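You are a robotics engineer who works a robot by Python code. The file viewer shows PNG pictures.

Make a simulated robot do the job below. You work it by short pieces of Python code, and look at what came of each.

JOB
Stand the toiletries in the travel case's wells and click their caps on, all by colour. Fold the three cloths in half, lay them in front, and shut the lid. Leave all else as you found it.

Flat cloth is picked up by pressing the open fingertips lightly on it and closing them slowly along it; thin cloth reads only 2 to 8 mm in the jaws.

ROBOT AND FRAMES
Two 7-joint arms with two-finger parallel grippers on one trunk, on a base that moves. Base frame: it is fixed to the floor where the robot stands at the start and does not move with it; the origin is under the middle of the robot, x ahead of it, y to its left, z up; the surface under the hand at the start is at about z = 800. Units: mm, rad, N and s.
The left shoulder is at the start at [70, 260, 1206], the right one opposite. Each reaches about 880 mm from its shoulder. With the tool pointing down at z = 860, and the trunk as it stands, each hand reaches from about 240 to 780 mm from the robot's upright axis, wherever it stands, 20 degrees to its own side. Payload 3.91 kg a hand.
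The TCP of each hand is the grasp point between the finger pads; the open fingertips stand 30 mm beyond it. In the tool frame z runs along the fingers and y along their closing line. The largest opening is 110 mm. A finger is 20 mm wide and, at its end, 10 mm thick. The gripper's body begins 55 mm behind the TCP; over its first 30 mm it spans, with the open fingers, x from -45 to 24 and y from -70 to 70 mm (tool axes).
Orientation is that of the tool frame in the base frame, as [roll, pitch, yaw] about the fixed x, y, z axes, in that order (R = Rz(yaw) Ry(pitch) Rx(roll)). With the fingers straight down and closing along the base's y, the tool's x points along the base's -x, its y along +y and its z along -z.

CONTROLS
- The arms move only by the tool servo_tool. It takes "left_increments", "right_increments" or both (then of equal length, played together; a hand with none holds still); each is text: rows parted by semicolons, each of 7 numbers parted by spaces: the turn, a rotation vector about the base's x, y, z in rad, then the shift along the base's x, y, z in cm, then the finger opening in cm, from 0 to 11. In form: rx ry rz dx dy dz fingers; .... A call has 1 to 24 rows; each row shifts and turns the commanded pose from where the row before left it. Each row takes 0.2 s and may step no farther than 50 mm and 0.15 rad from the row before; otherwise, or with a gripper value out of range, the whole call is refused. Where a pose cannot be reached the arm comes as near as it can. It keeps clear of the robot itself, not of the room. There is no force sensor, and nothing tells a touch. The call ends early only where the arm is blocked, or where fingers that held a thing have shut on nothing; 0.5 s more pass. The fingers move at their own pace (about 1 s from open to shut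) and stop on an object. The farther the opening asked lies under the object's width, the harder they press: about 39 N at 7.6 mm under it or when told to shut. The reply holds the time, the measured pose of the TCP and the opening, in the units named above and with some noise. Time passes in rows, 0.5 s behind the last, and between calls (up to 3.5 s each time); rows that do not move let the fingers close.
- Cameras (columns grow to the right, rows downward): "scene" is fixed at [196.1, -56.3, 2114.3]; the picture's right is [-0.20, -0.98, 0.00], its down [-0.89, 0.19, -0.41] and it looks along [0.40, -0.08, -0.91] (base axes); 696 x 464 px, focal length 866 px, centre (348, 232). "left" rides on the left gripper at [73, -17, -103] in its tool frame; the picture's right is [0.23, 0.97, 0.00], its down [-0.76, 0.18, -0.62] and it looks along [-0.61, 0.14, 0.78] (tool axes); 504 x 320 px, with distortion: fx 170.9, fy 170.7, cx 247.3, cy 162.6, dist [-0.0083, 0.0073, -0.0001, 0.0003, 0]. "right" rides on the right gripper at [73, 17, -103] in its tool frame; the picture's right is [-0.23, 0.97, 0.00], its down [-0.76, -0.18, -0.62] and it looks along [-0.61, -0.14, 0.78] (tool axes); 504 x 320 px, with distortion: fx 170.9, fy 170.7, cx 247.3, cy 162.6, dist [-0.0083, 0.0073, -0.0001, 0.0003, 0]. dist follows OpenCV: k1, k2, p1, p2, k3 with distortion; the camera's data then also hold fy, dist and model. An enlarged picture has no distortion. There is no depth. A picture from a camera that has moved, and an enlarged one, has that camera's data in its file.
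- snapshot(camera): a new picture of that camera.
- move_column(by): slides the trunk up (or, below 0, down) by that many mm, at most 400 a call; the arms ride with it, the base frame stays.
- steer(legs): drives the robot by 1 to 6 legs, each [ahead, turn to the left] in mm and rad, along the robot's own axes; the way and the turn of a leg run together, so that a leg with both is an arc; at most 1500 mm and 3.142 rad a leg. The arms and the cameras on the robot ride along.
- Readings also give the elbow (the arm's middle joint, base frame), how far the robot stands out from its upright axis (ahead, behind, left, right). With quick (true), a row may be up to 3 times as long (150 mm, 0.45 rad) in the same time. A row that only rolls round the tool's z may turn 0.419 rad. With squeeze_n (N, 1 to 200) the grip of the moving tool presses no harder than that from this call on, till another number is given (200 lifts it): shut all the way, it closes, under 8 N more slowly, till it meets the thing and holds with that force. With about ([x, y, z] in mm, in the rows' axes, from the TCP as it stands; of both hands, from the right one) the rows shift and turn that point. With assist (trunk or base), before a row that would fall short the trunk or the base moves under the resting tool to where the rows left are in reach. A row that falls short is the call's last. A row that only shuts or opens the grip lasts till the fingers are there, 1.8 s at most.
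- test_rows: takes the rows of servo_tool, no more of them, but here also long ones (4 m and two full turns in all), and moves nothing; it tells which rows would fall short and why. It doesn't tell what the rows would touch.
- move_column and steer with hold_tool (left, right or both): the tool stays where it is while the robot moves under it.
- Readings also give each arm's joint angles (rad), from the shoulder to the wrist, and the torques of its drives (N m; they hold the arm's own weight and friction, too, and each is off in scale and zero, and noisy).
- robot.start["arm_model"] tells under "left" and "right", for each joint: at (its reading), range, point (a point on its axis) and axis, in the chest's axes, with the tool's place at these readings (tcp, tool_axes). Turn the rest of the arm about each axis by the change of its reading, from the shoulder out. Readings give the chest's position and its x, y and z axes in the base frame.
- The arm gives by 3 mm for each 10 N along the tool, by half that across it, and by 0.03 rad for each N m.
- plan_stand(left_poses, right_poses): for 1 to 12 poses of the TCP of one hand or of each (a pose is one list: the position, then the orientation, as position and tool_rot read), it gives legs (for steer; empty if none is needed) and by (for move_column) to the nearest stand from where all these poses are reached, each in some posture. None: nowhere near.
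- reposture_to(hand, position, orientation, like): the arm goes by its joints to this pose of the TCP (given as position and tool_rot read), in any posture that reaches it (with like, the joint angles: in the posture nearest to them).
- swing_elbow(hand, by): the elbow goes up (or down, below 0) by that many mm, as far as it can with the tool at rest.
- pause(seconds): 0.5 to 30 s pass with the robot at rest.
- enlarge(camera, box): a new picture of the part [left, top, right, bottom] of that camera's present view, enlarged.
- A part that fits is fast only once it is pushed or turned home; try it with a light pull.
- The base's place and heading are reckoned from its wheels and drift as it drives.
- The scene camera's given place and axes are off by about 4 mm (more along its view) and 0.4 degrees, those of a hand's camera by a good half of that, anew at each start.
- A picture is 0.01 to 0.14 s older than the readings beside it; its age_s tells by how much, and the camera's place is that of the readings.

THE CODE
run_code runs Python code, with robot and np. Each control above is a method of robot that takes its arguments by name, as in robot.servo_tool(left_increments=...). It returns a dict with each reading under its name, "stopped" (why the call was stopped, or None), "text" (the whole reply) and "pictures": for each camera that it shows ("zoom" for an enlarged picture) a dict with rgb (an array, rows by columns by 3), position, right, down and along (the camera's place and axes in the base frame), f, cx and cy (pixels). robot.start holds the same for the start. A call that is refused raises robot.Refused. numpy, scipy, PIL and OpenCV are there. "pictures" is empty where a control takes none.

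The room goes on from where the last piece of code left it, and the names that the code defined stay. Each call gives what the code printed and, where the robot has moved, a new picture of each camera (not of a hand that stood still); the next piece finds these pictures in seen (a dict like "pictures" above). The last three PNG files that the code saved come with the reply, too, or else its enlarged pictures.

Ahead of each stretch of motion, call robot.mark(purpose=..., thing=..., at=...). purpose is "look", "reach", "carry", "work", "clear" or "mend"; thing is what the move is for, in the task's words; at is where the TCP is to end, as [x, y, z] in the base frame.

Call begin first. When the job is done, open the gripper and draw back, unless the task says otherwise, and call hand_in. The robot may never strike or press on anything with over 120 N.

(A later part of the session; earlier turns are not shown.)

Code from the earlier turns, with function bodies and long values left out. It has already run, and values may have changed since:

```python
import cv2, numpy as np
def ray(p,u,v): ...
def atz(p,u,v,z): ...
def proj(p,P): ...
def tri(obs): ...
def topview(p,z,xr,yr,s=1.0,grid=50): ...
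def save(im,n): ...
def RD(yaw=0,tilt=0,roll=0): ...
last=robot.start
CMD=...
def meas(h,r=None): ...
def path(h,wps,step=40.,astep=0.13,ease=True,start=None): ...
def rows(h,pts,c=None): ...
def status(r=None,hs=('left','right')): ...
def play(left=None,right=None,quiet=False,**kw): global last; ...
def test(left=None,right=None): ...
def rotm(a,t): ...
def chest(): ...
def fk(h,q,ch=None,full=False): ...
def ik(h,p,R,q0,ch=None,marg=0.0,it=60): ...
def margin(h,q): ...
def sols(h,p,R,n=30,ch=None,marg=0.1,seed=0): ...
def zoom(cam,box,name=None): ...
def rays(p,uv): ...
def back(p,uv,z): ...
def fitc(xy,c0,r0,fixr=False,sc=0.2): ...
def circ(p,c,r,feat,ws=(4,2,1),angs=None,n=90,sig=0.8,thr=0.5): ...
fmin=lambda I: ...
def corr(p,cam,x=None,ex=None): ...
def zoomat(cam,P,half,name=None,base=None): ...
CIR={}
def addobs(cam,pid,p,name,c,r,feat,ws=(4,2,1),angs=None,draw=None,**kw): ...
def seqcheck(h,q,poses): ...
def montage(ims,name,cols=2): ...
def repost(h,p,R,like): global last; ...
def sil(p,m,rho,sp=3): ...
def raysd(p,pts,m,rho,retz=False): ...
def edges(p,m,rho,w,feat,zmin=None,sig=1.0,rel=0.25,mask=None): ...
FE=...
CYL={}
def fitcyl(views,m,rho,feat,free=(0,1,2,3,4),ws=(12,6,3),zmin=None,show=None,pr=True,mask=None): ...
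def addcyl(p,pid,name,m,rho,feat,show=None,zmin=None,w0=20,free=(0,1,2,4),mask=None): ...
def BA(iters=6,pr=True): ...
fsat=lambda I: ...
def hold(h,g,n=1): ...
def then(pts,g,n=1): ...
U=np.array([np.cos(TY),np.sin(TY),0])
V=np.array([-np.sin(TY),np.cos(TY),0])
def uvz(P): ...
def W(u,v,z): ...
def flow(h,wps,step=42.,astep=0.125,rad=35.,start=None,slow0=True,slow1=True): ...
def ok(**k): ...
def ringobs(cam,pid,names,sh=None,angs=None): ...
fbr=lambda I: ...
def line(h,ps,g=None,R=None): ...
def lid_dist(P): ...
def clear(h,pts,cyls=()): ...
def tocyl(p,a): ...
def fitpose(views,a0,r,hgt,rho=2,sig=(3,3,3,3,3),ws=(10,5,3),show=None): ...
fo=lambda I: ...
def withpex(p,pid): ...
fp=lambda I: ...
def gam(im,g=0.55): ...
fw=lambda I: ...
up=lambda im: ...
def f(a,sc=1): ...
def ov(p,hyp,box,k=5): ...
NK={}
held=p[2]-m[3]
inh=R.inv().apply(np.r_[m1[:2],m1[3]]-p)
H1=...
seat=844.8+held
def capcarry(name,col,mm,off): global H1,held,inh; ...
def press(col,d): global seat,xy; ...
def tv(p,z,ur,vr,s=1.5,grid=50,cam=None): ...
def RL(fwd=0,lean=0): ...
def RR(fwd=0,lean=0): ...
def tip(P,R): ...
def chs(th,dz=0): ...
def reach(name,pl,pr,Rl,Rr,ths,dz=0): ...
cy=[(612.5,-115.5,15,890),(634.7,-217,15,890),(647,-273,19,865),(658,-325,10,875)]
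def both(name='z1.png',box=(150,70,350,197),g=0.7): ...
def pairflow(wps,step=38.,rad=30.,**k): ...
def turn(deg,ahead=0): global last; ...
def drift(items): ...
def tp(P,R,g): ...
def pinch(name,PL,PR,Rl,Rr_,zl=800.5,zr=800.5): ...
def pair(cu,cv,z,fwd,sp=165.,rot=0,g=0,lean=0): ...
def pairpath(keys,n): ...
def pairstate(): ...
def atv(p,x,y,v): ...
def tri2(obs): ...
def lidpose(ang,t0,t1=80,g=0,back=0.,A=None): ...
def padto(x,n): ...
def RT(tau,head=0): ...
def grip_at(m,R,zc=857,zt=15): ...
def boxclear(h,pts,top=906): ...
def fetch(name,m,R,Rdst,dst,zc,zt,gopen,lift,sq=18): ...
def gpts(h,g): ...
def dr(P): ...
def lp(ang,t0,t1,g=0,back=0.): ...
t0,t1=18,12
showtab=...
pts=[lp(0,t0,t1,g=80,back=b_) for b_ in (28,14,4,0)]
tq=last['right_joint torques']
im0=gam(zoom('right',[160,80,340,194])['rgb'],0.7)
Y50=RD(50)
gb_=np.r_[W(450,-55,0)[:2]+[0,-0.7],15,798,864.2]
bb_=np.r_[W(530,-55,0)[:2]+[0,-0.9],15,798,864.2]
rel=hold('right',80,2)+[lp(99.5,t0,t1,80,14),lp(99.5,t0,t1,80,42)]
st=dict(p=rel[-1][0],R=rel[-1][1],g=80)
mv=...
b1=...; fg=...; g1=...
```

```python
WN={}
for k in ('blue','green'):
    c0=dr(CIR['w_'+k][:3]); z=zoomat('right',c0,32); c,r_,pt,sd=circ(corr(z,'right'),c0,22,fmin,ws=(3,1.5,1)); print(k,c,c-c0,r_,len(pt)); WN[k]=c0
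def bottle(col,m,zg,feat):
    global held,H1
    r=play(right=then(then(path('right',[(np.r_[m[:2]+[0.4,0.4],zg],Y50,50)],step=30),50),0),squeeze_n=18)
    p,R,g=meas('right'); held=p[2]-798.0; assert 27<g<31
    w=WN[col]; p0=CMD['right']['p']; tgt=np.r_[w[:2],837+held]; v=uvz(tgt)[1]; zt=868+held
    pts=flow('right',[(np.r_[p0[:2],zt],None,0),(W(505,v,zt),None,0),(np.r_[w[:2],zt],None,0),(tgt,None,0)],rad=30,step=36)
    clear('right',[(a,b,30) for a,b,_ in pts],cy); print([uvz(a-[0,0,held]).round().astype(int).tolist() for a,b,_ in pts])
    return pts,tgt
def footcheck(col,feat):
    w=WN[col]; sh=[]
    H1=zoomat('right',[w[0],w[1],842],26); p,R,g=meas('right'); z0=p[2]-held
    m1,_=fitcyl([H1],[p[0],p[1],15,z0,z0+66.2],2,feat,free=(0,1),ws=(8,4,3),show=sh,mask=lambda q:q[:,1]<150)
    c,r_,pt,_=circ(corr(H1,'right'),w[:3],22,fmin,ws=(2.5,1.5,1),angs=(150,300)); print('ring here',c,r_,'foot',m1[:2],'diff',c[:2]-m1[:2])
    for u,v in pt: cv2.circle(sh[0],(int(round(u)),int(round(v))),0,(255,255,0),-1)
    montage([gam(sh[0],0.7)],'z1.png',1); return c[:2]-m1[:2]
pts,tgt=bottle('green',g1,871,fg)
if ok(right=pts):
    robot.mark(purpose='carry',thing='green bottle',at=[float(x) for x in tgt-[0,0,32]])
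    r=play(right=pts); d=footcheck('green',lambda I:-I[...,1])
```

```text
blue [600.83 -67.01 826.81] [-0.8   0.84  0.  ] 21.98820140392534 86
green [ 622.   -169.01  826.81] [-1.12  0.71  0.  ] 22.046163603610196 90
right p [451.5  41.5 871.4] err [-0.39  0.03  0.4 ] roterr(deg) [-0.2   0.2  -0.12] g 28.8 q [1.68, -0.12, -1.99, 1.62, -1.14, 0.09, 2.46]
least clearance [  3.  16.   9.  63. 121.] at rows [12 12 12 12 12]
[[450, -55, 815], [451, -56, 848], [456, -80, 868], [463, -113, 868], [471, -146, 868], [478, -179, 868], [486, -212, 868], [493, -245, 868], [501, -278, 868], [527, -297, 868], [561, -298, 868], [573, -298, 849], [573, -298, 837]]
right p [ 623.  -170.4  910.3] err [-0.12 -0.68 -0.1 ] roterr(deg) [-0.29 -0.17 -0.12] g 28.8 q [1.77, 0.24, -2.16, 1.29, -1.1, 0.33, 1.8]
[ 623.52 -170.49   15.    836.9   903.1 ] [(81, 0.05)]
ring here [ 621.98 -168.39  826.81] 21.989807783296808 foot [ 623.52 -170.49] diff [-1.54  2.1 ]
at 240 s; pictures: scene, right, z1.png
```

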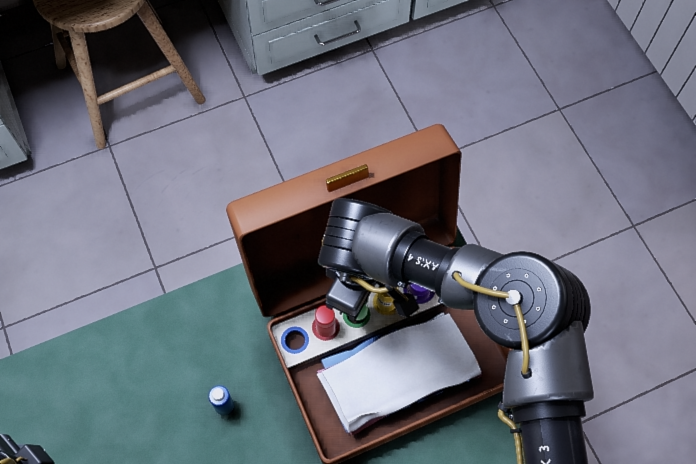

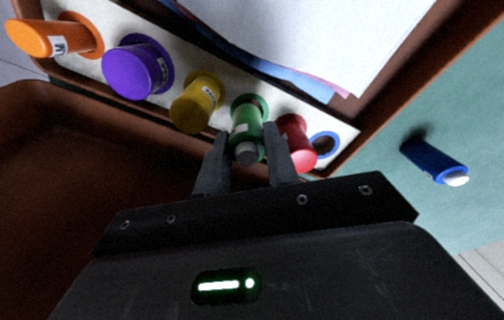

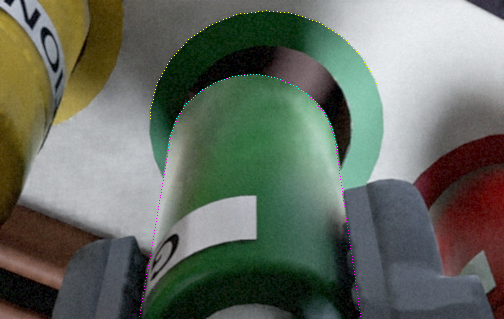

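```python
p0=CMD['right']['p']; xy=p0[:2]+d; zf=805+held
r=play(right=line('right',[np.r_[xy,z] for z in (p0[2]-1.5,p0[2]-5,p0[2]-11,p0[2]-19,p0[2]-27,zf)]))
NK['green']=np.r_[WN['green'][:2]+[-1.14,1.33],880.5]
save(gam(zoom('right',[177,75,317,164])['rgb'],0.7),'z1.png')
```

```text
right p [ 622.  -168.   878.3] err [ 0.42 -0.38 -0.1 ] roterr(deg) [-0.29 -0.17 -0.12] g 28.8 q [1.71, 0.23, -2.17, 1.26, -1.07, 0.29, 1.79]
at 242 s; pictures: scene, right, z1.png
```

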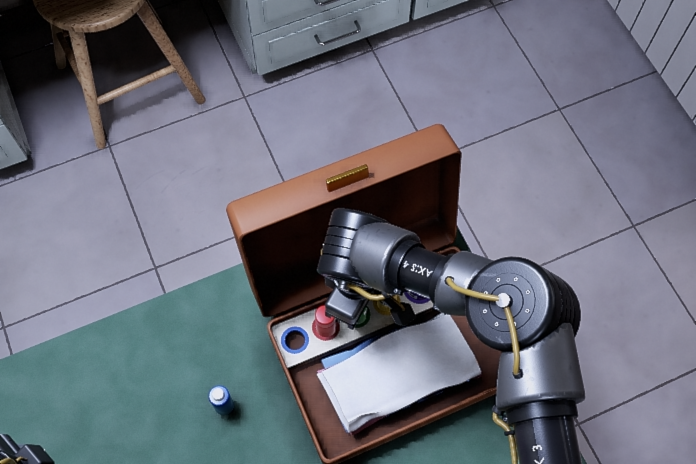

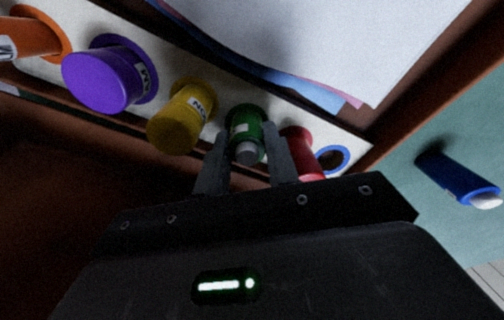

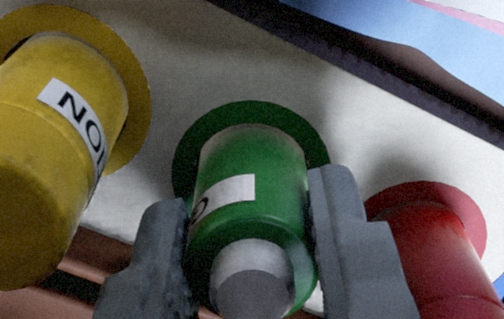

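```python
def leave(gopen,dst,gnext,zt=945,R=None):
    p0=CMD['right']['p']; R0=CMD['right']['R']; v=uvz(p0)[1]
    rel=hold('right',gopen,2)+line('right',[p0+[0,0,10]],gopen); st=dict(p=rel[-1][0],R=R0,g=gopen)
    mv=flow('right',[(np.r_[p0[:2],zt],None,gopen),(W(520,v+25,zt),None,gnext)]+dst,rad=22,start=st,slow0=False)
    return rel+mv
pts=leave(38,[(np.r_[b1[:2],945],Y50,52),(np.r_[b1[:2],926],Y50,52)],52)
clear('right',pts[4:],cy+[(*b1[:2],15,875)])
if ok(right=pts):
    robot.mark(purpose='reach',thing='blue bottle',at=[float(b1[0]),float(b1[1]),874])
    r=play(right=pts)
    sh=[]; z=zoomat('right',np.r_[b1[:2],850],30); b2,_=fitcyl([z],b1,2,FE['blue'],free=(0,1),ws=(14,8,4),show=sh); montage(sh,'z1.png',1)
    c0=dr(CIR['w_blue'][:3]); z=zoomat('right',c0,32); c,r_,pt,sd=circ(corr(z,'right'),c0,22,fmin,ws=(3,1.5,1)); print(c-c0,r_)
```

```text
least clearance [ 40.  27.  33.  87. 139.  25.] at rows [0 2 0 0 0 7]
right p [529.9  56.7 926.1] err [ 0.2 -0.9  0.1] roterr(deg) [-0.06 -0.07 -0.12] g 51.6 q [1.77, -0.18, -2.0, 1.3, -1.18, 0.31, 2.22]
[529.43  57.62  15.   798.   864.2 ] [(112, 0.04)]
[-0.53  0.94  0.  ] 22.003637890901445
at 245 s; pictures: scene, right, z1.png
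```

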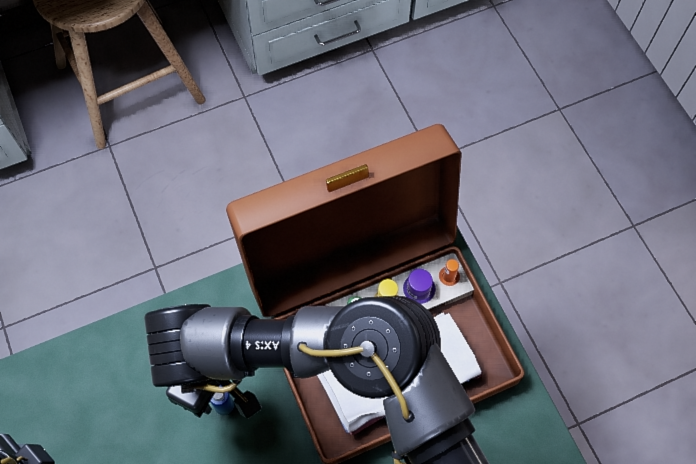

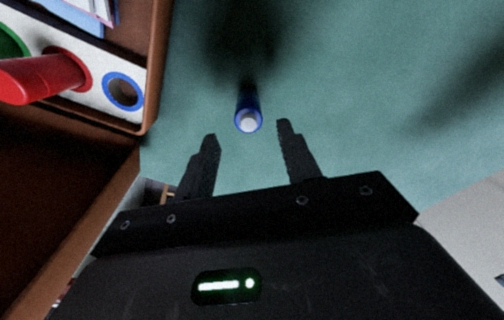

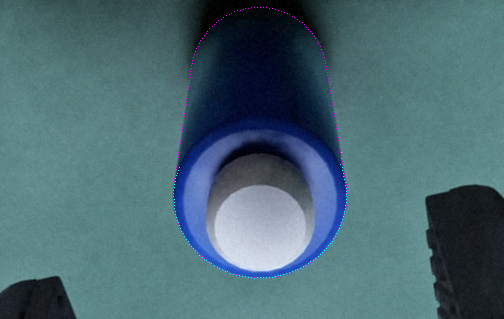

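```python
def lid_dist(P):
    la=np.radians(10); u=P@U-614.5; v=P@V+324; z=P[:,2]-846; a=u*np.sin(la)+z*np.cos(la); b=u*np.cos(la)-z*np.sin(la)
    def box(a0,a1,b0,b1,v0,v1):
        d=np.c_[np.maximum(a0-a,a-a1),np.maximum(b0-b,b-b1),np.maximum(v0-v,v-v1)]; return np.linalg.norm(np.maximum(d,0),axis=1)+np.minimum(d.max(1),0)
    return np.min([box(0,236,0,58,159,166),box(0,236,0,58,-166,-159),box(228,236,0,58,-166,166),box(0,236,50,58,-166,166),box(235,259,14,23,-30,30)],0)
cy=[(*dr(np.r_[c[:2],0])[:2],c[2],c[3]) for c in cy]+[(622,-168.4,15,881)]
WN['blue']=dr(CIR['w_blue'][:3])+[-1.0,1.4,0]
pts,tgt=bottle('blue',b2,874,FE['blue'])
clear('right',[(tgt-[0,0,32],Y50,38)],cy)
```

```text
right p [530.1  57.9 874. ] err [ 0.27 -0.12  0.  ] roterr(deg) [-0.15  0.   -0.  ] g 28.8 q [1.67, -0.2, -2.04, 1.23, -1.13, 0.25, 2.19]
least clearance [ 21.  13. 108. 163. 210.  64.] at rows [9 9 9 9 9 9]
[[530, -56, 814], [530, -56, 846], [526, -77, 867], [520, -109, 868], [515, -141, 868], [510, -172, 868], [530, -192, 868], [563, -192, 867], [573, -192, 848], [573, -192, 837]]
least clearance [ 16.   9.  87. 145. 198.  57.] at rows [0 0 0 0 0 0]
at 248 s; pictures: scene, right
```

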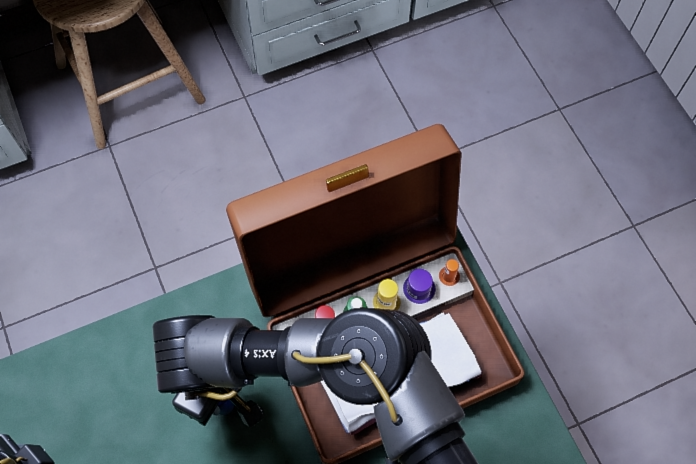

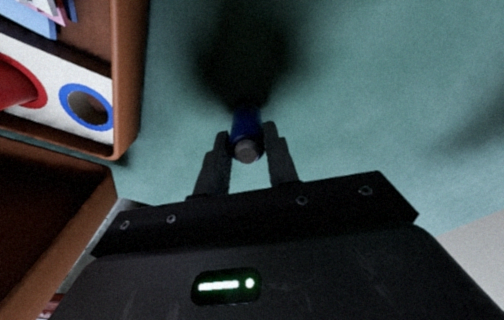

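```python
if ok(right=pts):
    robot.mark(purpose='carry',thing='blue bottle',at=[float(x) for x in tgt-[0,0,32]])
    r=play(right=pts); d=footcheck('blue',lambda I:-I[...,2])
```

```text
right p [600.5 -66.9 913.6] err [-0.14 -0.45  0.6 ] roterr(deg) [-0.15  0.   -0.  ] g 28.8 q [1.76, 0.05, -2.1, 1.26, -1.12, 0.34, 1.96]
[600.41 -67.1   15.   837.6  903.8 ] [(68, 0.05)]
ring here [600.86 -66.59 826.81] 21.97229098094486 foot [600.41 -67.1 ] diff [0.45 0.51]
at 250 s; pictures: scene, right, z1.png
```

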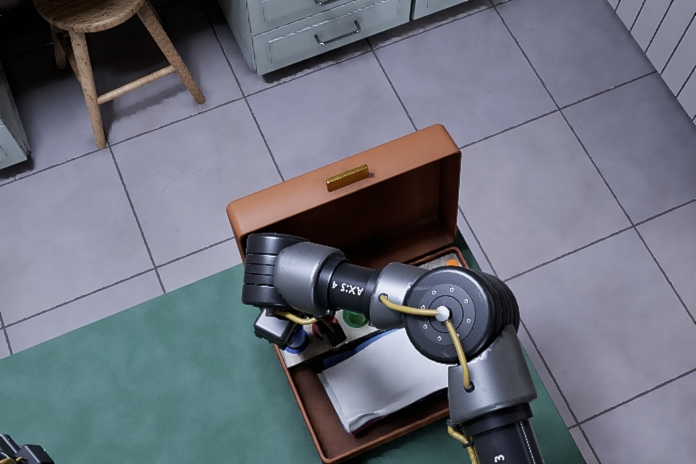

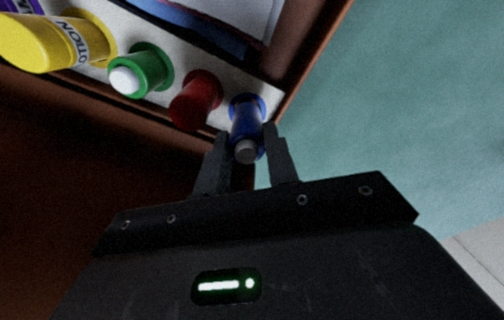

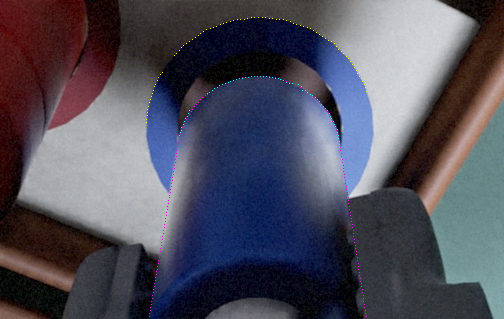

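```python
z=zoomat('right',[622,-168.4,872],30); c,r_,pt,sd=circ(corr(z,'right'),[622,-168.4,880.5],7.5,fw,ws=(2,1,0.7),sig=0.7); print('green neck top',c,r_,sd); NK['green']=c
NK['blue']=np.array([600.86,-66.6,880.5])
p0=CMD['right']['p']; xy=p0[:2]+d*0.8; zf=805+held
r=play(right=line('right',[np.r_[xy,z] for z in (p0[2]-2,p0[2]-6,p0[2]-12,p0[2]-19,p0[2]-27,zf)]))
ims=[gam(zoom('right',[177,75,317,164])['rgb'],0.7)]
gc=np.r_[W(372,-65,0)[:2]+[0,-0.4],14.9,798,817.2]
p0=CMD['right']['p']
rel=hold('right',38,2)+line('right',[p0+[0,0,10]],38); st=dict(p=rel[-1][0],R=Y50,g=38)
mv=flow('right',[(np.r_[p0[:2],940],None,38),(W(500,-185,935),None,50),(np.r_[gc[:2],900],None,50),(np.r_[gc[:2],868],None,50)],rad=22,start=st,slow0=False)
clear('right',mv,cy)
if abs(meas('right')[0][2]-zf)<1.5 and ok(right=rel+mv):
    robot.mark(purpose='reach',thing='green cap',at=[float(gc[0]),float(gc[1]),831.5])
    r=play(right=rel+mv)
    z=zoomat('right',np.r_[gc[:2],810],28); gc2,_=fitcyl([z],gc,2,fg,free=(0,1),ws=(14,8,4),show=ims)
    ims.append(cv2.resize(zoom('scene',[265,265,415,365])['rgb'],(480,320)))
montage(ims,'z1.png',3)
```

```text
green neck top [ 620.48 -166.95  880.5 ] 8.911008511799904 0.11091501391514062
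right p [600.8 -66.6 881.3] err [-0.2  -0.55  0.3 ] roterr(deg) [-0.15  0.   -0.  ] g 28.8 q [1.7, 0.04, -2.12, 1.22, -1.1, 0.3, 1.95]
least clearance [ 25.  15. 115. 171. 218.  64.] at rows [0 0 0 0 0 0]
right p [377.5  14.3 867.7] err [ 0.18 -0.71 -0.3 ] roterr(deg) [-0.15  0.   -0.  ] g 49.8 q [1.66, -0.08, -1.96, 1.94, -1.17, -0.05, 2.72]
[377.15  14.67  14.9  798.   817.2 ] [(114, 0.04)]
at 255 s; pictures: scene, right, z1.png
```

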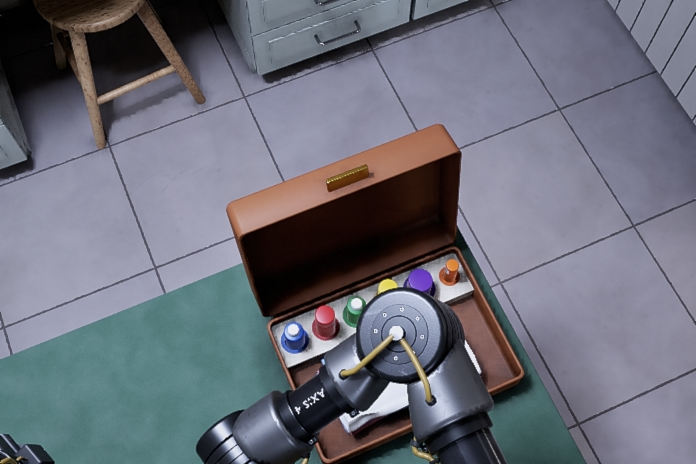

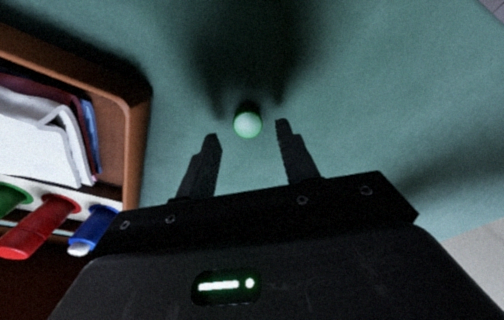

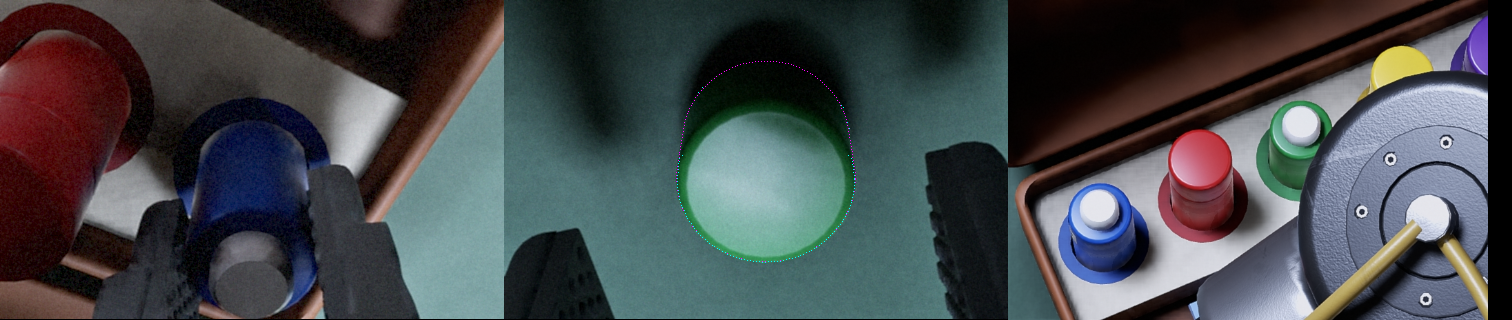

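```python
NK['green']=np.array([622.1,-168.3,880.5])
def capcarry2(col,mm,off,feat):
    global held,inh
    r=play(right=then(then(path('right',[(np.r_[mm[:2]+off,831.5],None,48)],step=25),48),0),squeeze_n=200)
    p,R,g=meas('right'); held=p[2]-798.0; assert 26<g<31
    GC=zoom('right',[197,95,297,170]); GC['cam']='right'; sh=[]
    m1,_=fitcyl([GC],np.r_[mm[:2],14.95,798,817.2],2,feat,free=(0,1),ws=(8,4,3),show=sh); inh=R.inv().apply(np.r_[m1[:2],798]-p); print('in tool',inh)
    p0=CMD['right']['p']; nk=NK[col][:2]; tgt=np.r_[nk,889]-Y50.apply(inh)+[0,0.4,0]; v=uvz(tgt)[1]
    pts=flow('right',[(p0+[0,0,85],None,0),(W(505,v,944),Y50,0),(tgt+[0,0,20],Y50,0),(tgt,None,0)],rad=32)
    clear('right',[(a,b,30) for a,b,_ in pts],cy); print([uvz(a-[0,0,held]).round().astype(int).tolist() for a,b,_ in pts])
    if ok(right=pts):
        robot.mark(purpose='carry',thing=col+' cap',at=[float(x) for x in tgt-[0,0,18]])
        r=play(right=pts)
        H2=zoomat('right',np.r_[nk,878],20); q=corr(H2,'right'); im=gam(H2['rgb']).copy(); p,R,g=meas('right'); cf=p+R.apply(inh); print('cap foot',cf)
        cn,rn,pt,sd=circ(q,np.r_[nk,870.7],9,fw,ws=(2,1,0.7),angs=(185,275)); c9=fitc(back(q,pt,870.7)[:,:2],cn,9,True)[0]; print('neck base',cn,rn,sd,'with r=9',c9,'diff',c9[:2]-cf[:2])
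        for u,v in pt: cv2.circle(im,(int(round(u)),int(round(v))),0,(0,255,255),-1)
        for u,v in sil(q,[cf[0],cf[1],14.95,cf[2],cf[2]+19.2],2)[0]: cv2.circle(im,(int(round(u)),int(round(v))),0,(255,255,0),-1)
        sh.append(im)
    montage(sh,'z1.png')
capcarry2('green',gc2,[0.1,0.5],fg)
```

```text
right p [377.8  14.5 831.2] err [ 0.55 -0.67 -0.3 ] roterr(deg) [-0.15  0.   -0.  ] g 28.2 q [1.58, -0.09, -2.01, 1.88, -1.15, -0.12, 2.67]
[377.8   14.35  14.95 798.   817.2 ] [(108, 0.09)]
in tool [ 0.04 -0.04 33.2 ]
least clearance [ 27.  11.  14.  72. 130.  11.] at rows [10 11 11 11 11 11]
[[372, -65, 818], [372, -66, 858], [384, -87, 885], [404, -121, 890], [424, -155, 894], [443, -189, 898], [463, -223, 902], [483, -257, 906], [507, -288, 910], [545, -296, 910], [572, -296, 903], [572, -296, 889]]
right p [ 622.5 -168.6  922.5] err [ 0.41 -0.76  0.3 ] roterr(deg) [-0.15  0.   -0.  ] g 28.2 q [1.79, 0.25, -2.13, 1.3, -1.13, 0.34, 1.79]
cap foot [ 622.5  -168.75  889.3 ]
neck base [ 622.44 -167.56  870.7 ] 9.180948913539122 0.042555630546592976 with r=9 [ 622.31 -167.71    9.  ] diff [-0.19  1.03]
at 260 s; pictures: scene, right, z1.png
```

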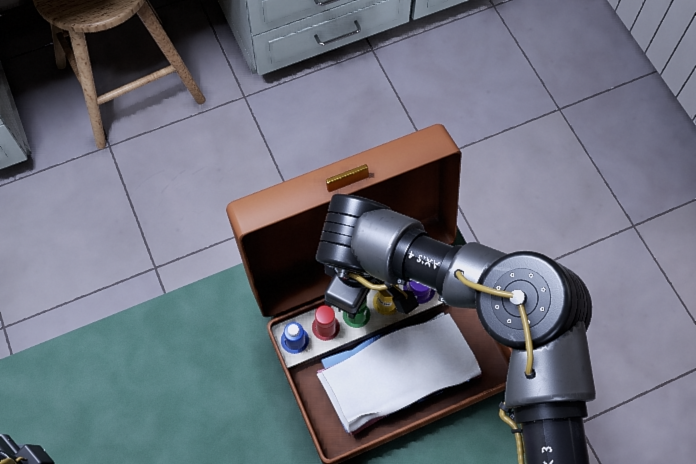

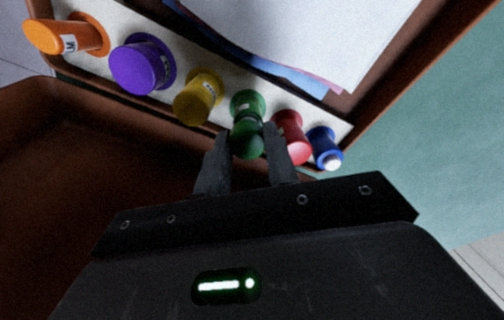

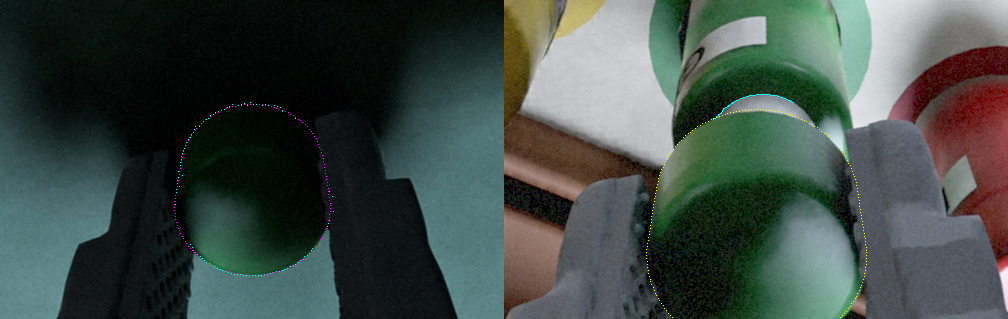

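```python
press('green',[-0.2,0.9])
```

```text
right p [ 622.  -166.9  903.3] err [ 0.11  0.04 14.6 ] roterr(deg) [-0.16 -0.36 -0.12] g 28.2 q [1.74, 0.24, -2.13, 1.26, -1.12, 0.31, 1.78]
above seat -0.40000000000009095 torque change 10.16
right p [ 622.1 -167.   909.6] err [ 0.21 -0.06  0.4 ] roterr(deg) [-0.23  0.08 -0.  ] g 28.2 q [1.76, 0.25, -2.12, 1.28, -1.13, 0.31, 1.78]
at 263 s; pictures: scene, right, z1.png
```

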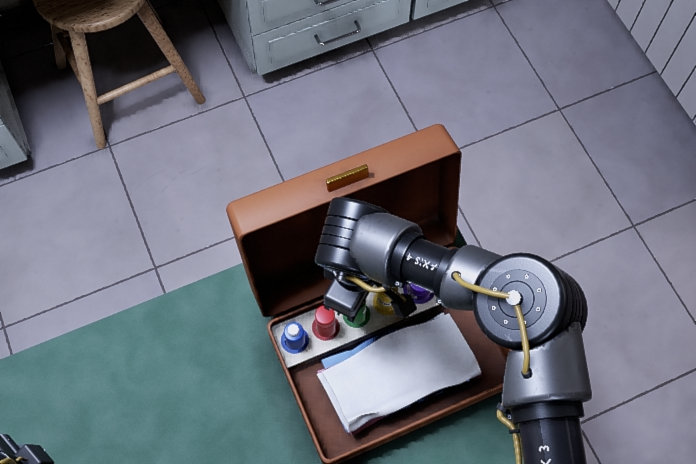

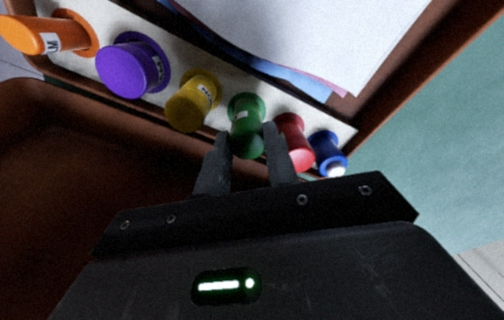

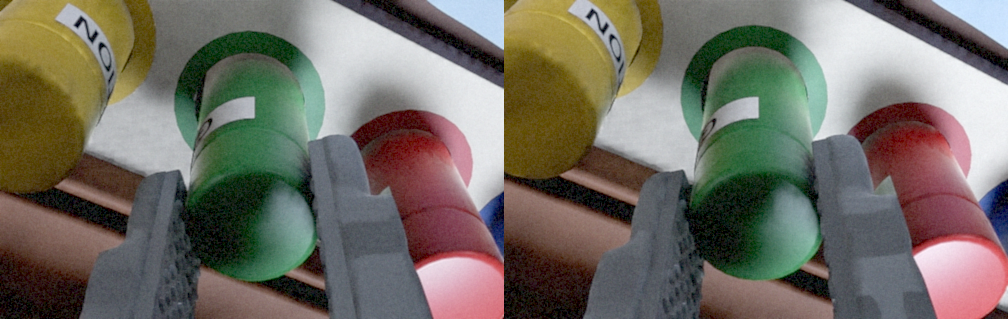

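```python
bc=np.r_[dr(np.r_[CYL['bcap'][:2],0])[:2]+[-0.5,0.8],14.9,798,817.2]
robot.mark(purpose='clear',thing='green cap',at=[float(xy[0]),float(xy[1]),945])
pts=line('right',[np.r_[xy,seat+1],np.r_[xy,seat-0.6]]); pts=then(pts,39,2); pts+=line('right',[np.r_[xy,seat+10]],39)
st=dict(p=pts[-1][0],R=Y50,g=39)
mv=flow('right',[(np.r_[xy,945],None,39),(W(500,-285,938),None,50),(W(340,-222,905),None,50),(np.r_[bc[:2],866],None,50)],rad=25,start=st,slow0=False)
clear('right',mv,cy); print([uvz(a-[0,0,30]).round().astype(int).tolist() for a,b,_ in mv])
if ok(right=pts+mv):
    robot.mark(purpose='reach',thing='blue cap',at=[float(bc[0]),float(bc[1]),831.5])
    r=play(right=pts+mv); ims=[]
    z=zoomat('right',np.r_[bc[:2],810],28); bc2,_=fitcyl([z],bc,2,FE['blue'],free=(0,1),ws=(14,8,4),show=ims); montage(ims,'z1.png',1)
```

```text
least clearance [ 37.  29.  25.  78. 129.  32.] at rows [0 0 0 0 0 1]
[[556, -293, 913], [515, -287, 909], [476, -275, 903], [438, -260, 895], [400, -245, 887], [362, -231, 879], [326, -218, 864], [302, -212, 845], [291, -209, 836]]
right p [ 328.1 -143.4  866.3] err [-0.14 -0.91  0.3 ] roterr(deg) [-0.15  0.   -0.  ] g 50.1 q [1.66, 0.27, -2.06, 2.42, -1.19, -0.28, 2.81]
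[ 328.39 -143.35   14.9   798.    817.2 ] [(176, 0.12)]
at 266 s; pictures: scene, right, z1.png
```

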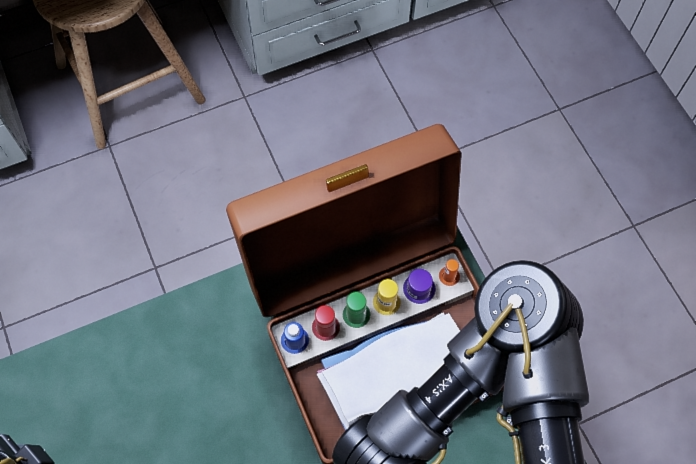

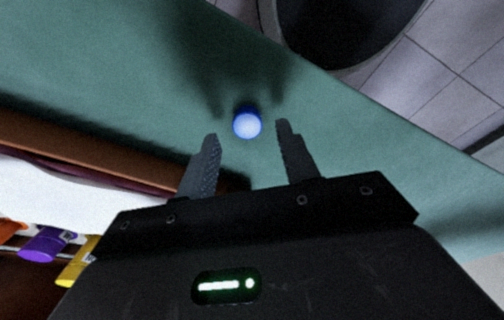

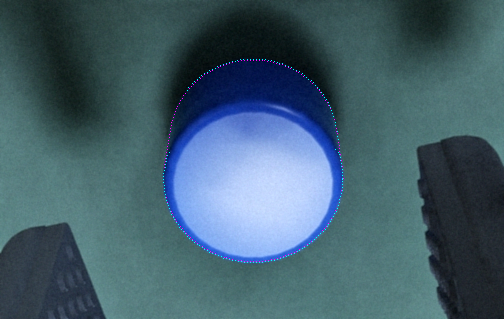

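```python
NK['blue']=np.array([601.0,-66.3,880.5])
capcarry2('blue',bc2,[0.1,0.7],FE['blue'])
```

```text
right p [ 328.8 -143.1  831.4] err [ 0.31 -0.45 -0.1 ] roterr(deg) [-0.16  0.17 -0.  ] g 28.8 q [1.56, 0.27, -2.09, 2.35, -1.19, -0.36, 2.74]
[ 328.67 -143.15   14.95  798.    817.2 ] [(114, 0.08)]
in tool [-0.01  0.05 33.4 ]
least clearance [ 21.  14. 115. 169. 214.  65.] at rows [10 10 10 10 10 10]
[[291, -209, 818], [291, -209, 857], [314, -207, 885], [352, -204, 891], [391, -201, 896], [430, -198, 901], [469, -195, 906], [507, -193, 910], [547, -192, 910], [573, -192, 903], [573, -192, 889]]
right p [601.6 -67.2 923. ] err [ 0.57 -1.26  0.6 ] roterr(deg) [-0.15  0.   -0.  ] g 28.8 q [1.77, 0.05, -2.09, 1.26, -1.14, 0.34, 1.95]
cap foot [601.56 -67.24 889.6 ]
neck base [600.67 -66.99 870.7 ] 8.824341559825175 0.04093712640824854 with r=9 [600.79 -66.85   9.  ] diff [-0.77  0.4 ]
at 271 s; pictures: scene, right, z1.png
```

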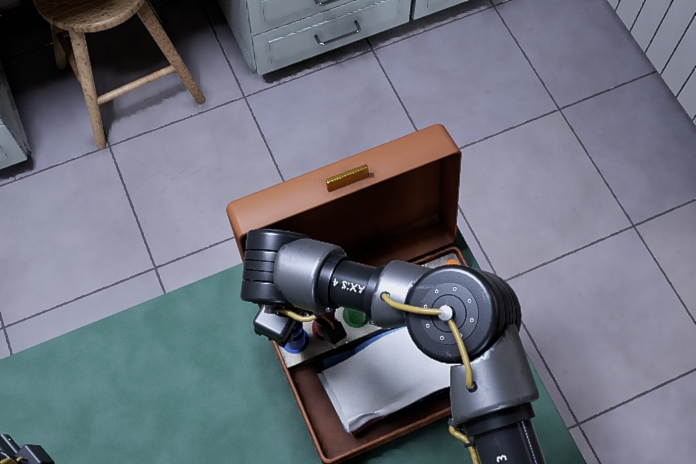

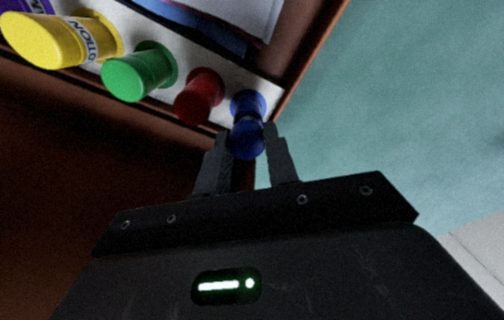

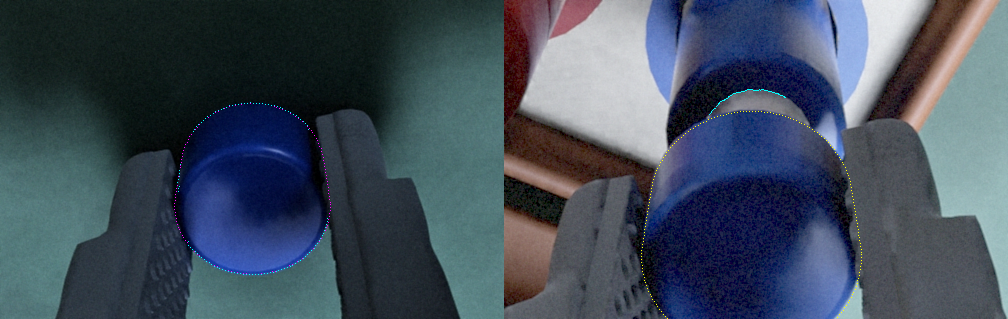

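```python
press('blue',[-0.6,0.3])
```

```text
right p [601.  -65.7 901.7] err [ 0.57 -0.06 12.8 ] roterr(deg) [ 0.01 -0.43  0.11] g 28.8 q [1.73, 0.05, -2.1, 1.23, -1.12, 0.31, 1.94]
above seat -2.199999999999932 torque change 8.91
right p [600.8 -65.9 909.4] err [ 0.37 -0.26  0.  ] roterr(deg) [-0.15  0.   -0.  ] g 28.5 q [1.74, 0.05, -2.08, 1.24, -1.14, 0.32, 1.95]
at 274 s; pictures: scene, right, z1.png
```

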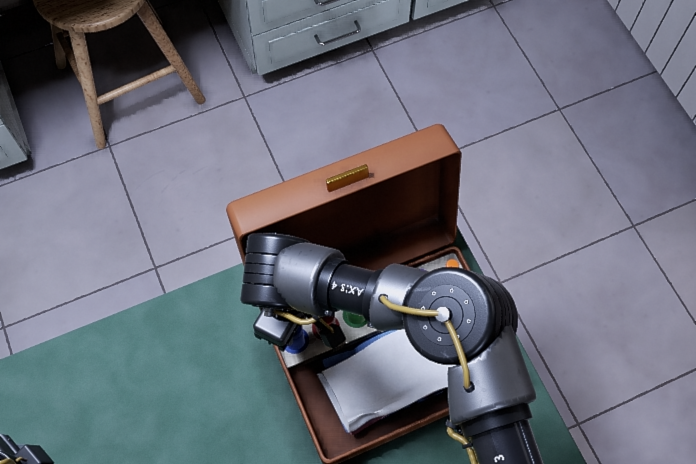

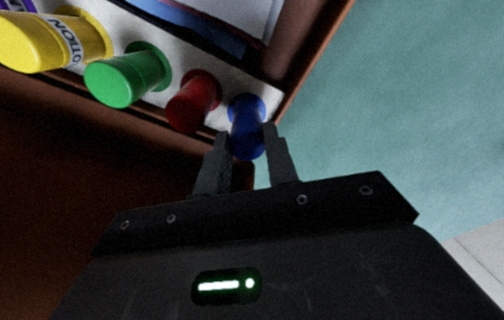

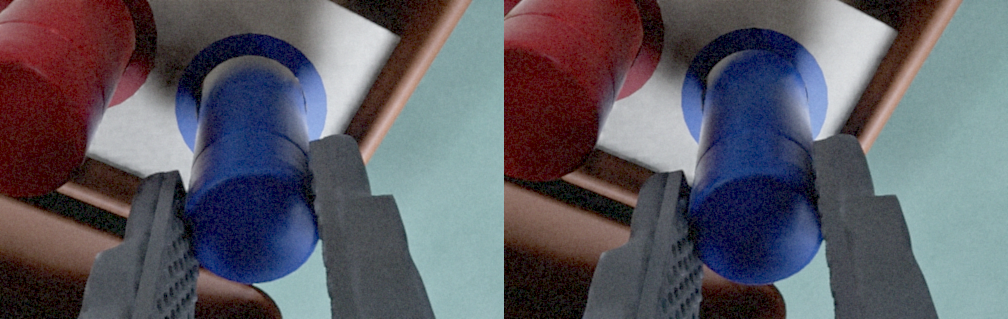

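```python
robot.mark(purpose='clear',thing='blue cap',at=[float(xy[0]),float(xy[1]),945])
pts=line('right',[np.r_[xy,seat+0.5],np.r_[xy,seat-2]]); pts=then(pts,40,2); pts+=line('right',[np.r_[xy,seat+10]],40)
st=dict(p=pts[-1][0],R=Y50,g=40); pre=lp(100,t0,t1,82,42)
mv=flow('right',[(np.r_[xy,945],None,40),(W(520,-205,975),RD(65),60),(W(530,-280,1130),RT(10,-55),82),(pre[0]+[-12,0,6],RT(17,-6),82),pre],rad=30,start=st,slow0=False,astep=0.145)
clear('right',mv,cy); print(len(pts+mv))
if ok(right=pts+mv):
    robot.mark(purpose='reach',thing="the case's lid, by its tab",at=[float(x) for x in lp(100,t0,t1)[0]])
    ZF=None
    r=play(right=pts+mv); zt_=showtab(100)
    save(zoom('right',[150,120,350,200])['rgb'],'z2.png'); save(zoom('scene',[262,250,522,450])['rgb'],'z3.png')
```

```text
least clearance [ 25.  30. 108. 167. 219.  64.] at rows [0 0 0 0 2 0]
24
right p [ 710.  -179.1 1149.2] err [ 0.53 -0.8  -0.2 ] roterr(deg) [ 0.21 -0.06  0.06] g 81.9 q [2.15, 0.21, -2.24, 1.1, -1.08, 0.54, -0.79]
at 279 s; pictures: scene, right, z1.png, z2.png, z3.png
```

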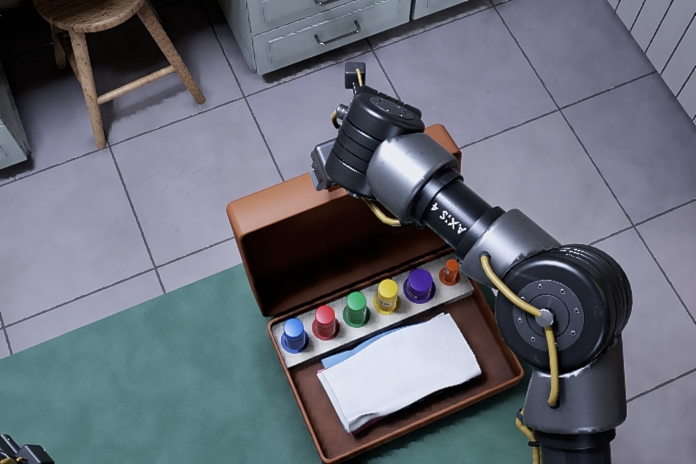

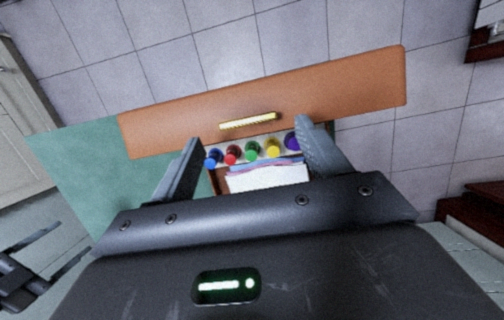

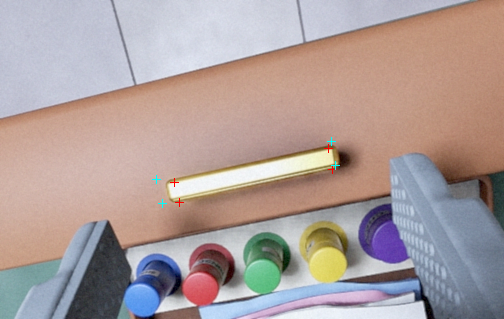

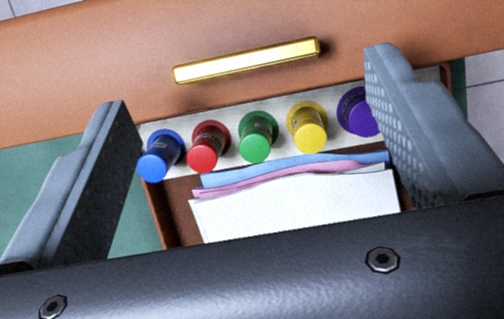

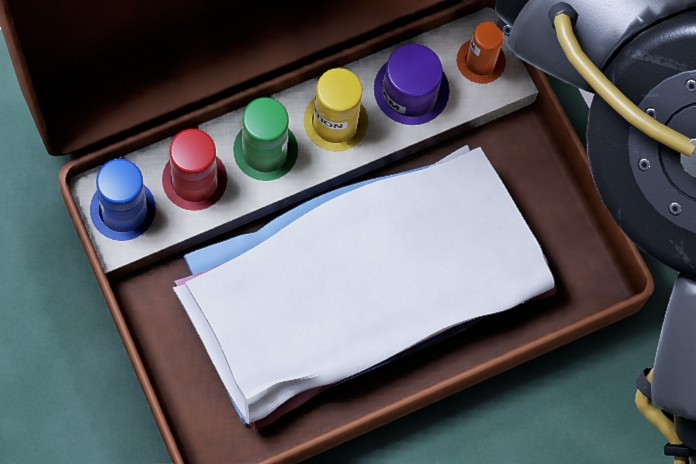

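```python
TV=-322.8
r=play(right=then([lp(100,t0,t1,g=80,back=b_) for b_ in (28,14,4,0.8)],0),squeeze_n=22)
if abs(last['right_grip_width']-60)<3:
    arc=[]
    for a in (98,94,88,81,73,65,57,49,41,33,25,18,12,7,3.5,1.2,0):
        TV=-321.3-1.5*a/100; arc.append(lp(a,t0,t1,back=0.8))
    if ok(right=arc):
        robot.mark(purpose='work',thing="the case's lid",at=[float(x) for x in arc[-1][0]])
        r=play(right=arc); print(last['right_joint torques'])
save(gam(zoom('right',[160,80,340,194])['rgb'],0.7),'z1.png')
```

```text
right p [ 723.1 -176.3 1109.9] err [ 0.86  0.84 -0.31] roterr(deg) [ 0.21 -0.06  0.06] g 59.7 q [2.08, 0.2, -2.24, 1.07, -1.03, 0.49, -0.79]
right p [ 418.7 -239.9  886.2] err [ 0.1  -0.2   0.38] roterr(deg) [ 0.06 -0.19 -0.11] g 60.0 q [1.8, 0.65, -2.18, 2.35, -1.07, -0.4, -0.15]
[11.72, -2.39, 4.88, -0.84, -0.17, -0.48, -0.06]
at 285 s; pictures: scene, right, z1.png
```

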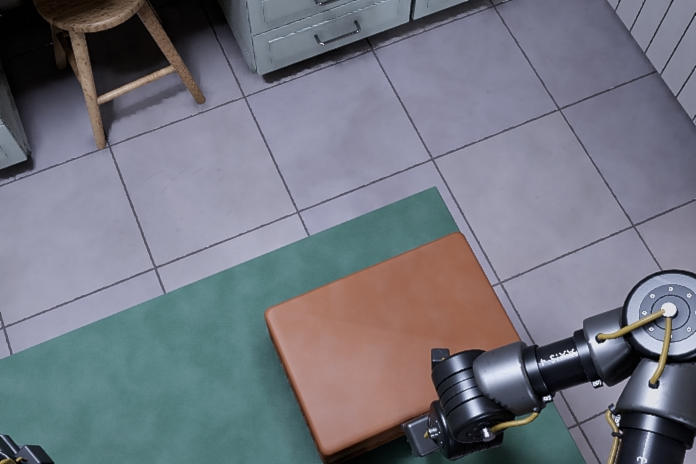

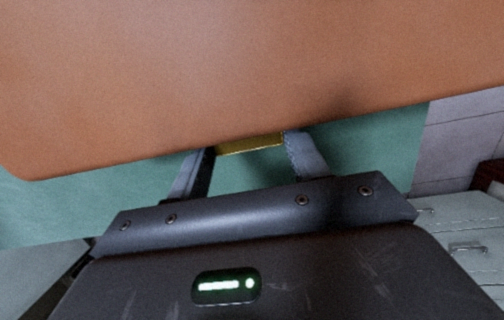

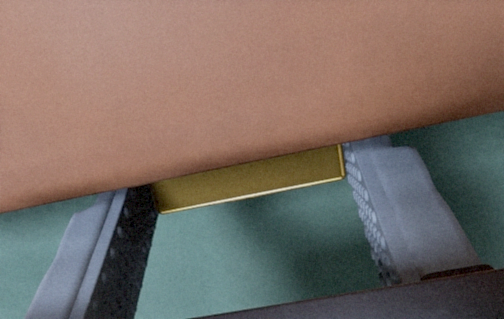

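```python
p0=CMD['right']['p'].copy(); La=zoom('left',[110,135,240,217])
r=play(right=line('right',[p0-[0,0,z] for z in (4,8,12)])); print(last['right_joint torques'])
Lb=zoom('left',[110,135,240,217])
montage([gam(La['rgb'],0.5),gam(Lb['rgb'],0.5),gam(zoom('right',[160,80,340,194])['rgb'],0.7)],'z1.png',3)
```

```text
right p [ 418.5 -239.8  883.8] err [-0.1  -0.1   9.98] roterr(deg) [-0.23 -0.43 -0.07] g 60.0 q [1.78, 0.65, -2.18, 2.35, -1.07, -0.41, -0.16]
[5.91, -3.63, 0.25, 0.32, 0.8, 0.4, -0.12]
at 286 s; pictures: scene, z1.png
```

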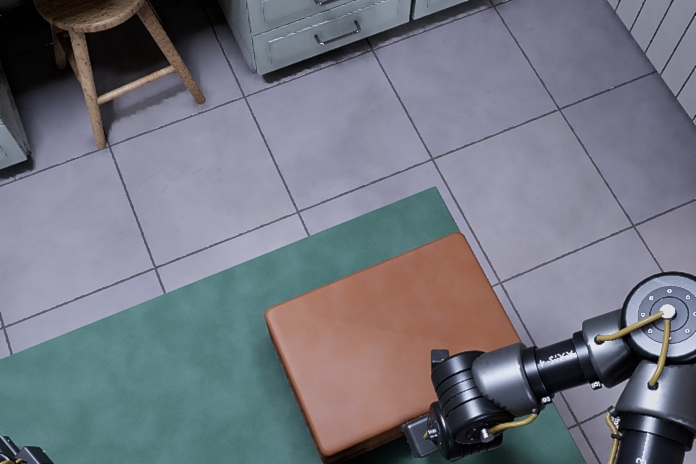

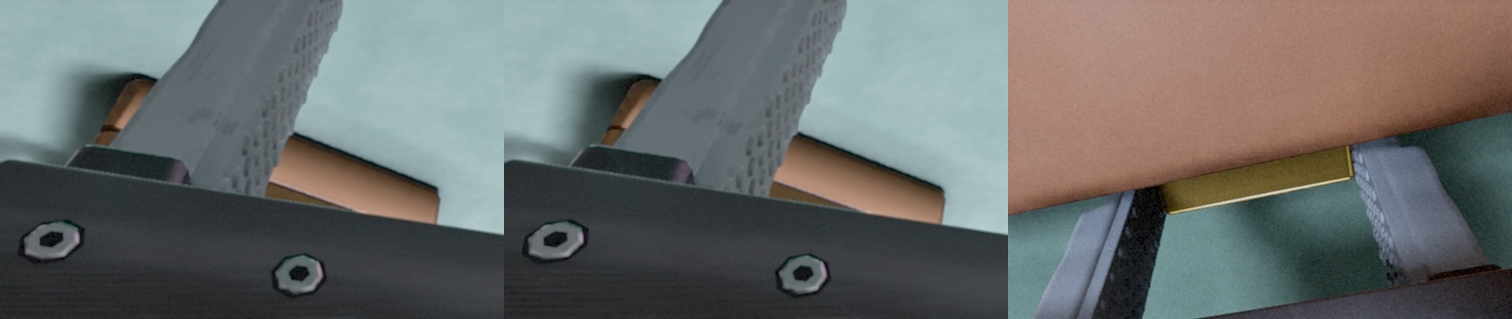

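```python
R0=CMD['right']['R']; zt0=R0.apply([0,0,1])
pts=line('right',[p0-[0,0,6],p0-[0,0,2.2]]); pts=then(pts,84,2); pts+=line('right',[p0-14*zt0],84)
st=dict(p=pts[-1][0],R=R0,g=84); end=W(350,-440,1030)
mv=flow('right',[(p0-62*zt0,None,84),(end,RT(18,-12),110)],rad=25,start=st,slow0=False)
boxclear('right',mv,905)
if ok(right=pts+mv):
    robot.mark(purpose='clear',thing="the case's lid",at=[float(x) for x in end])
    r=play(right=pts+mv)
    Lc=zoom('left',[110,135,240,217]); a=zoom('scene',[300,375,434,464]); b=zoom('scene',[420,335,545,418])
    montage([gam(a['rgb'],0.5),gam(b['rgb'],0.5),gam(Lc['rgb'],0.5),gam(Lb['rgb'],0.5)],'z1.png',2)
```

```text
clear of shut case [15, 34, 54, 73, 88, 95]
right p [ 435.3 -356.9 1030.6] err [-0.09 -1.18  0.6 ] roterr(deg) [-0.02  0.01  0.03] g 109.8 q [2.26, 1.05, -2.13, 2.42, -1.29, -0.06, -0.24]
at 289 s; pictures: scene, right, z1.png
```

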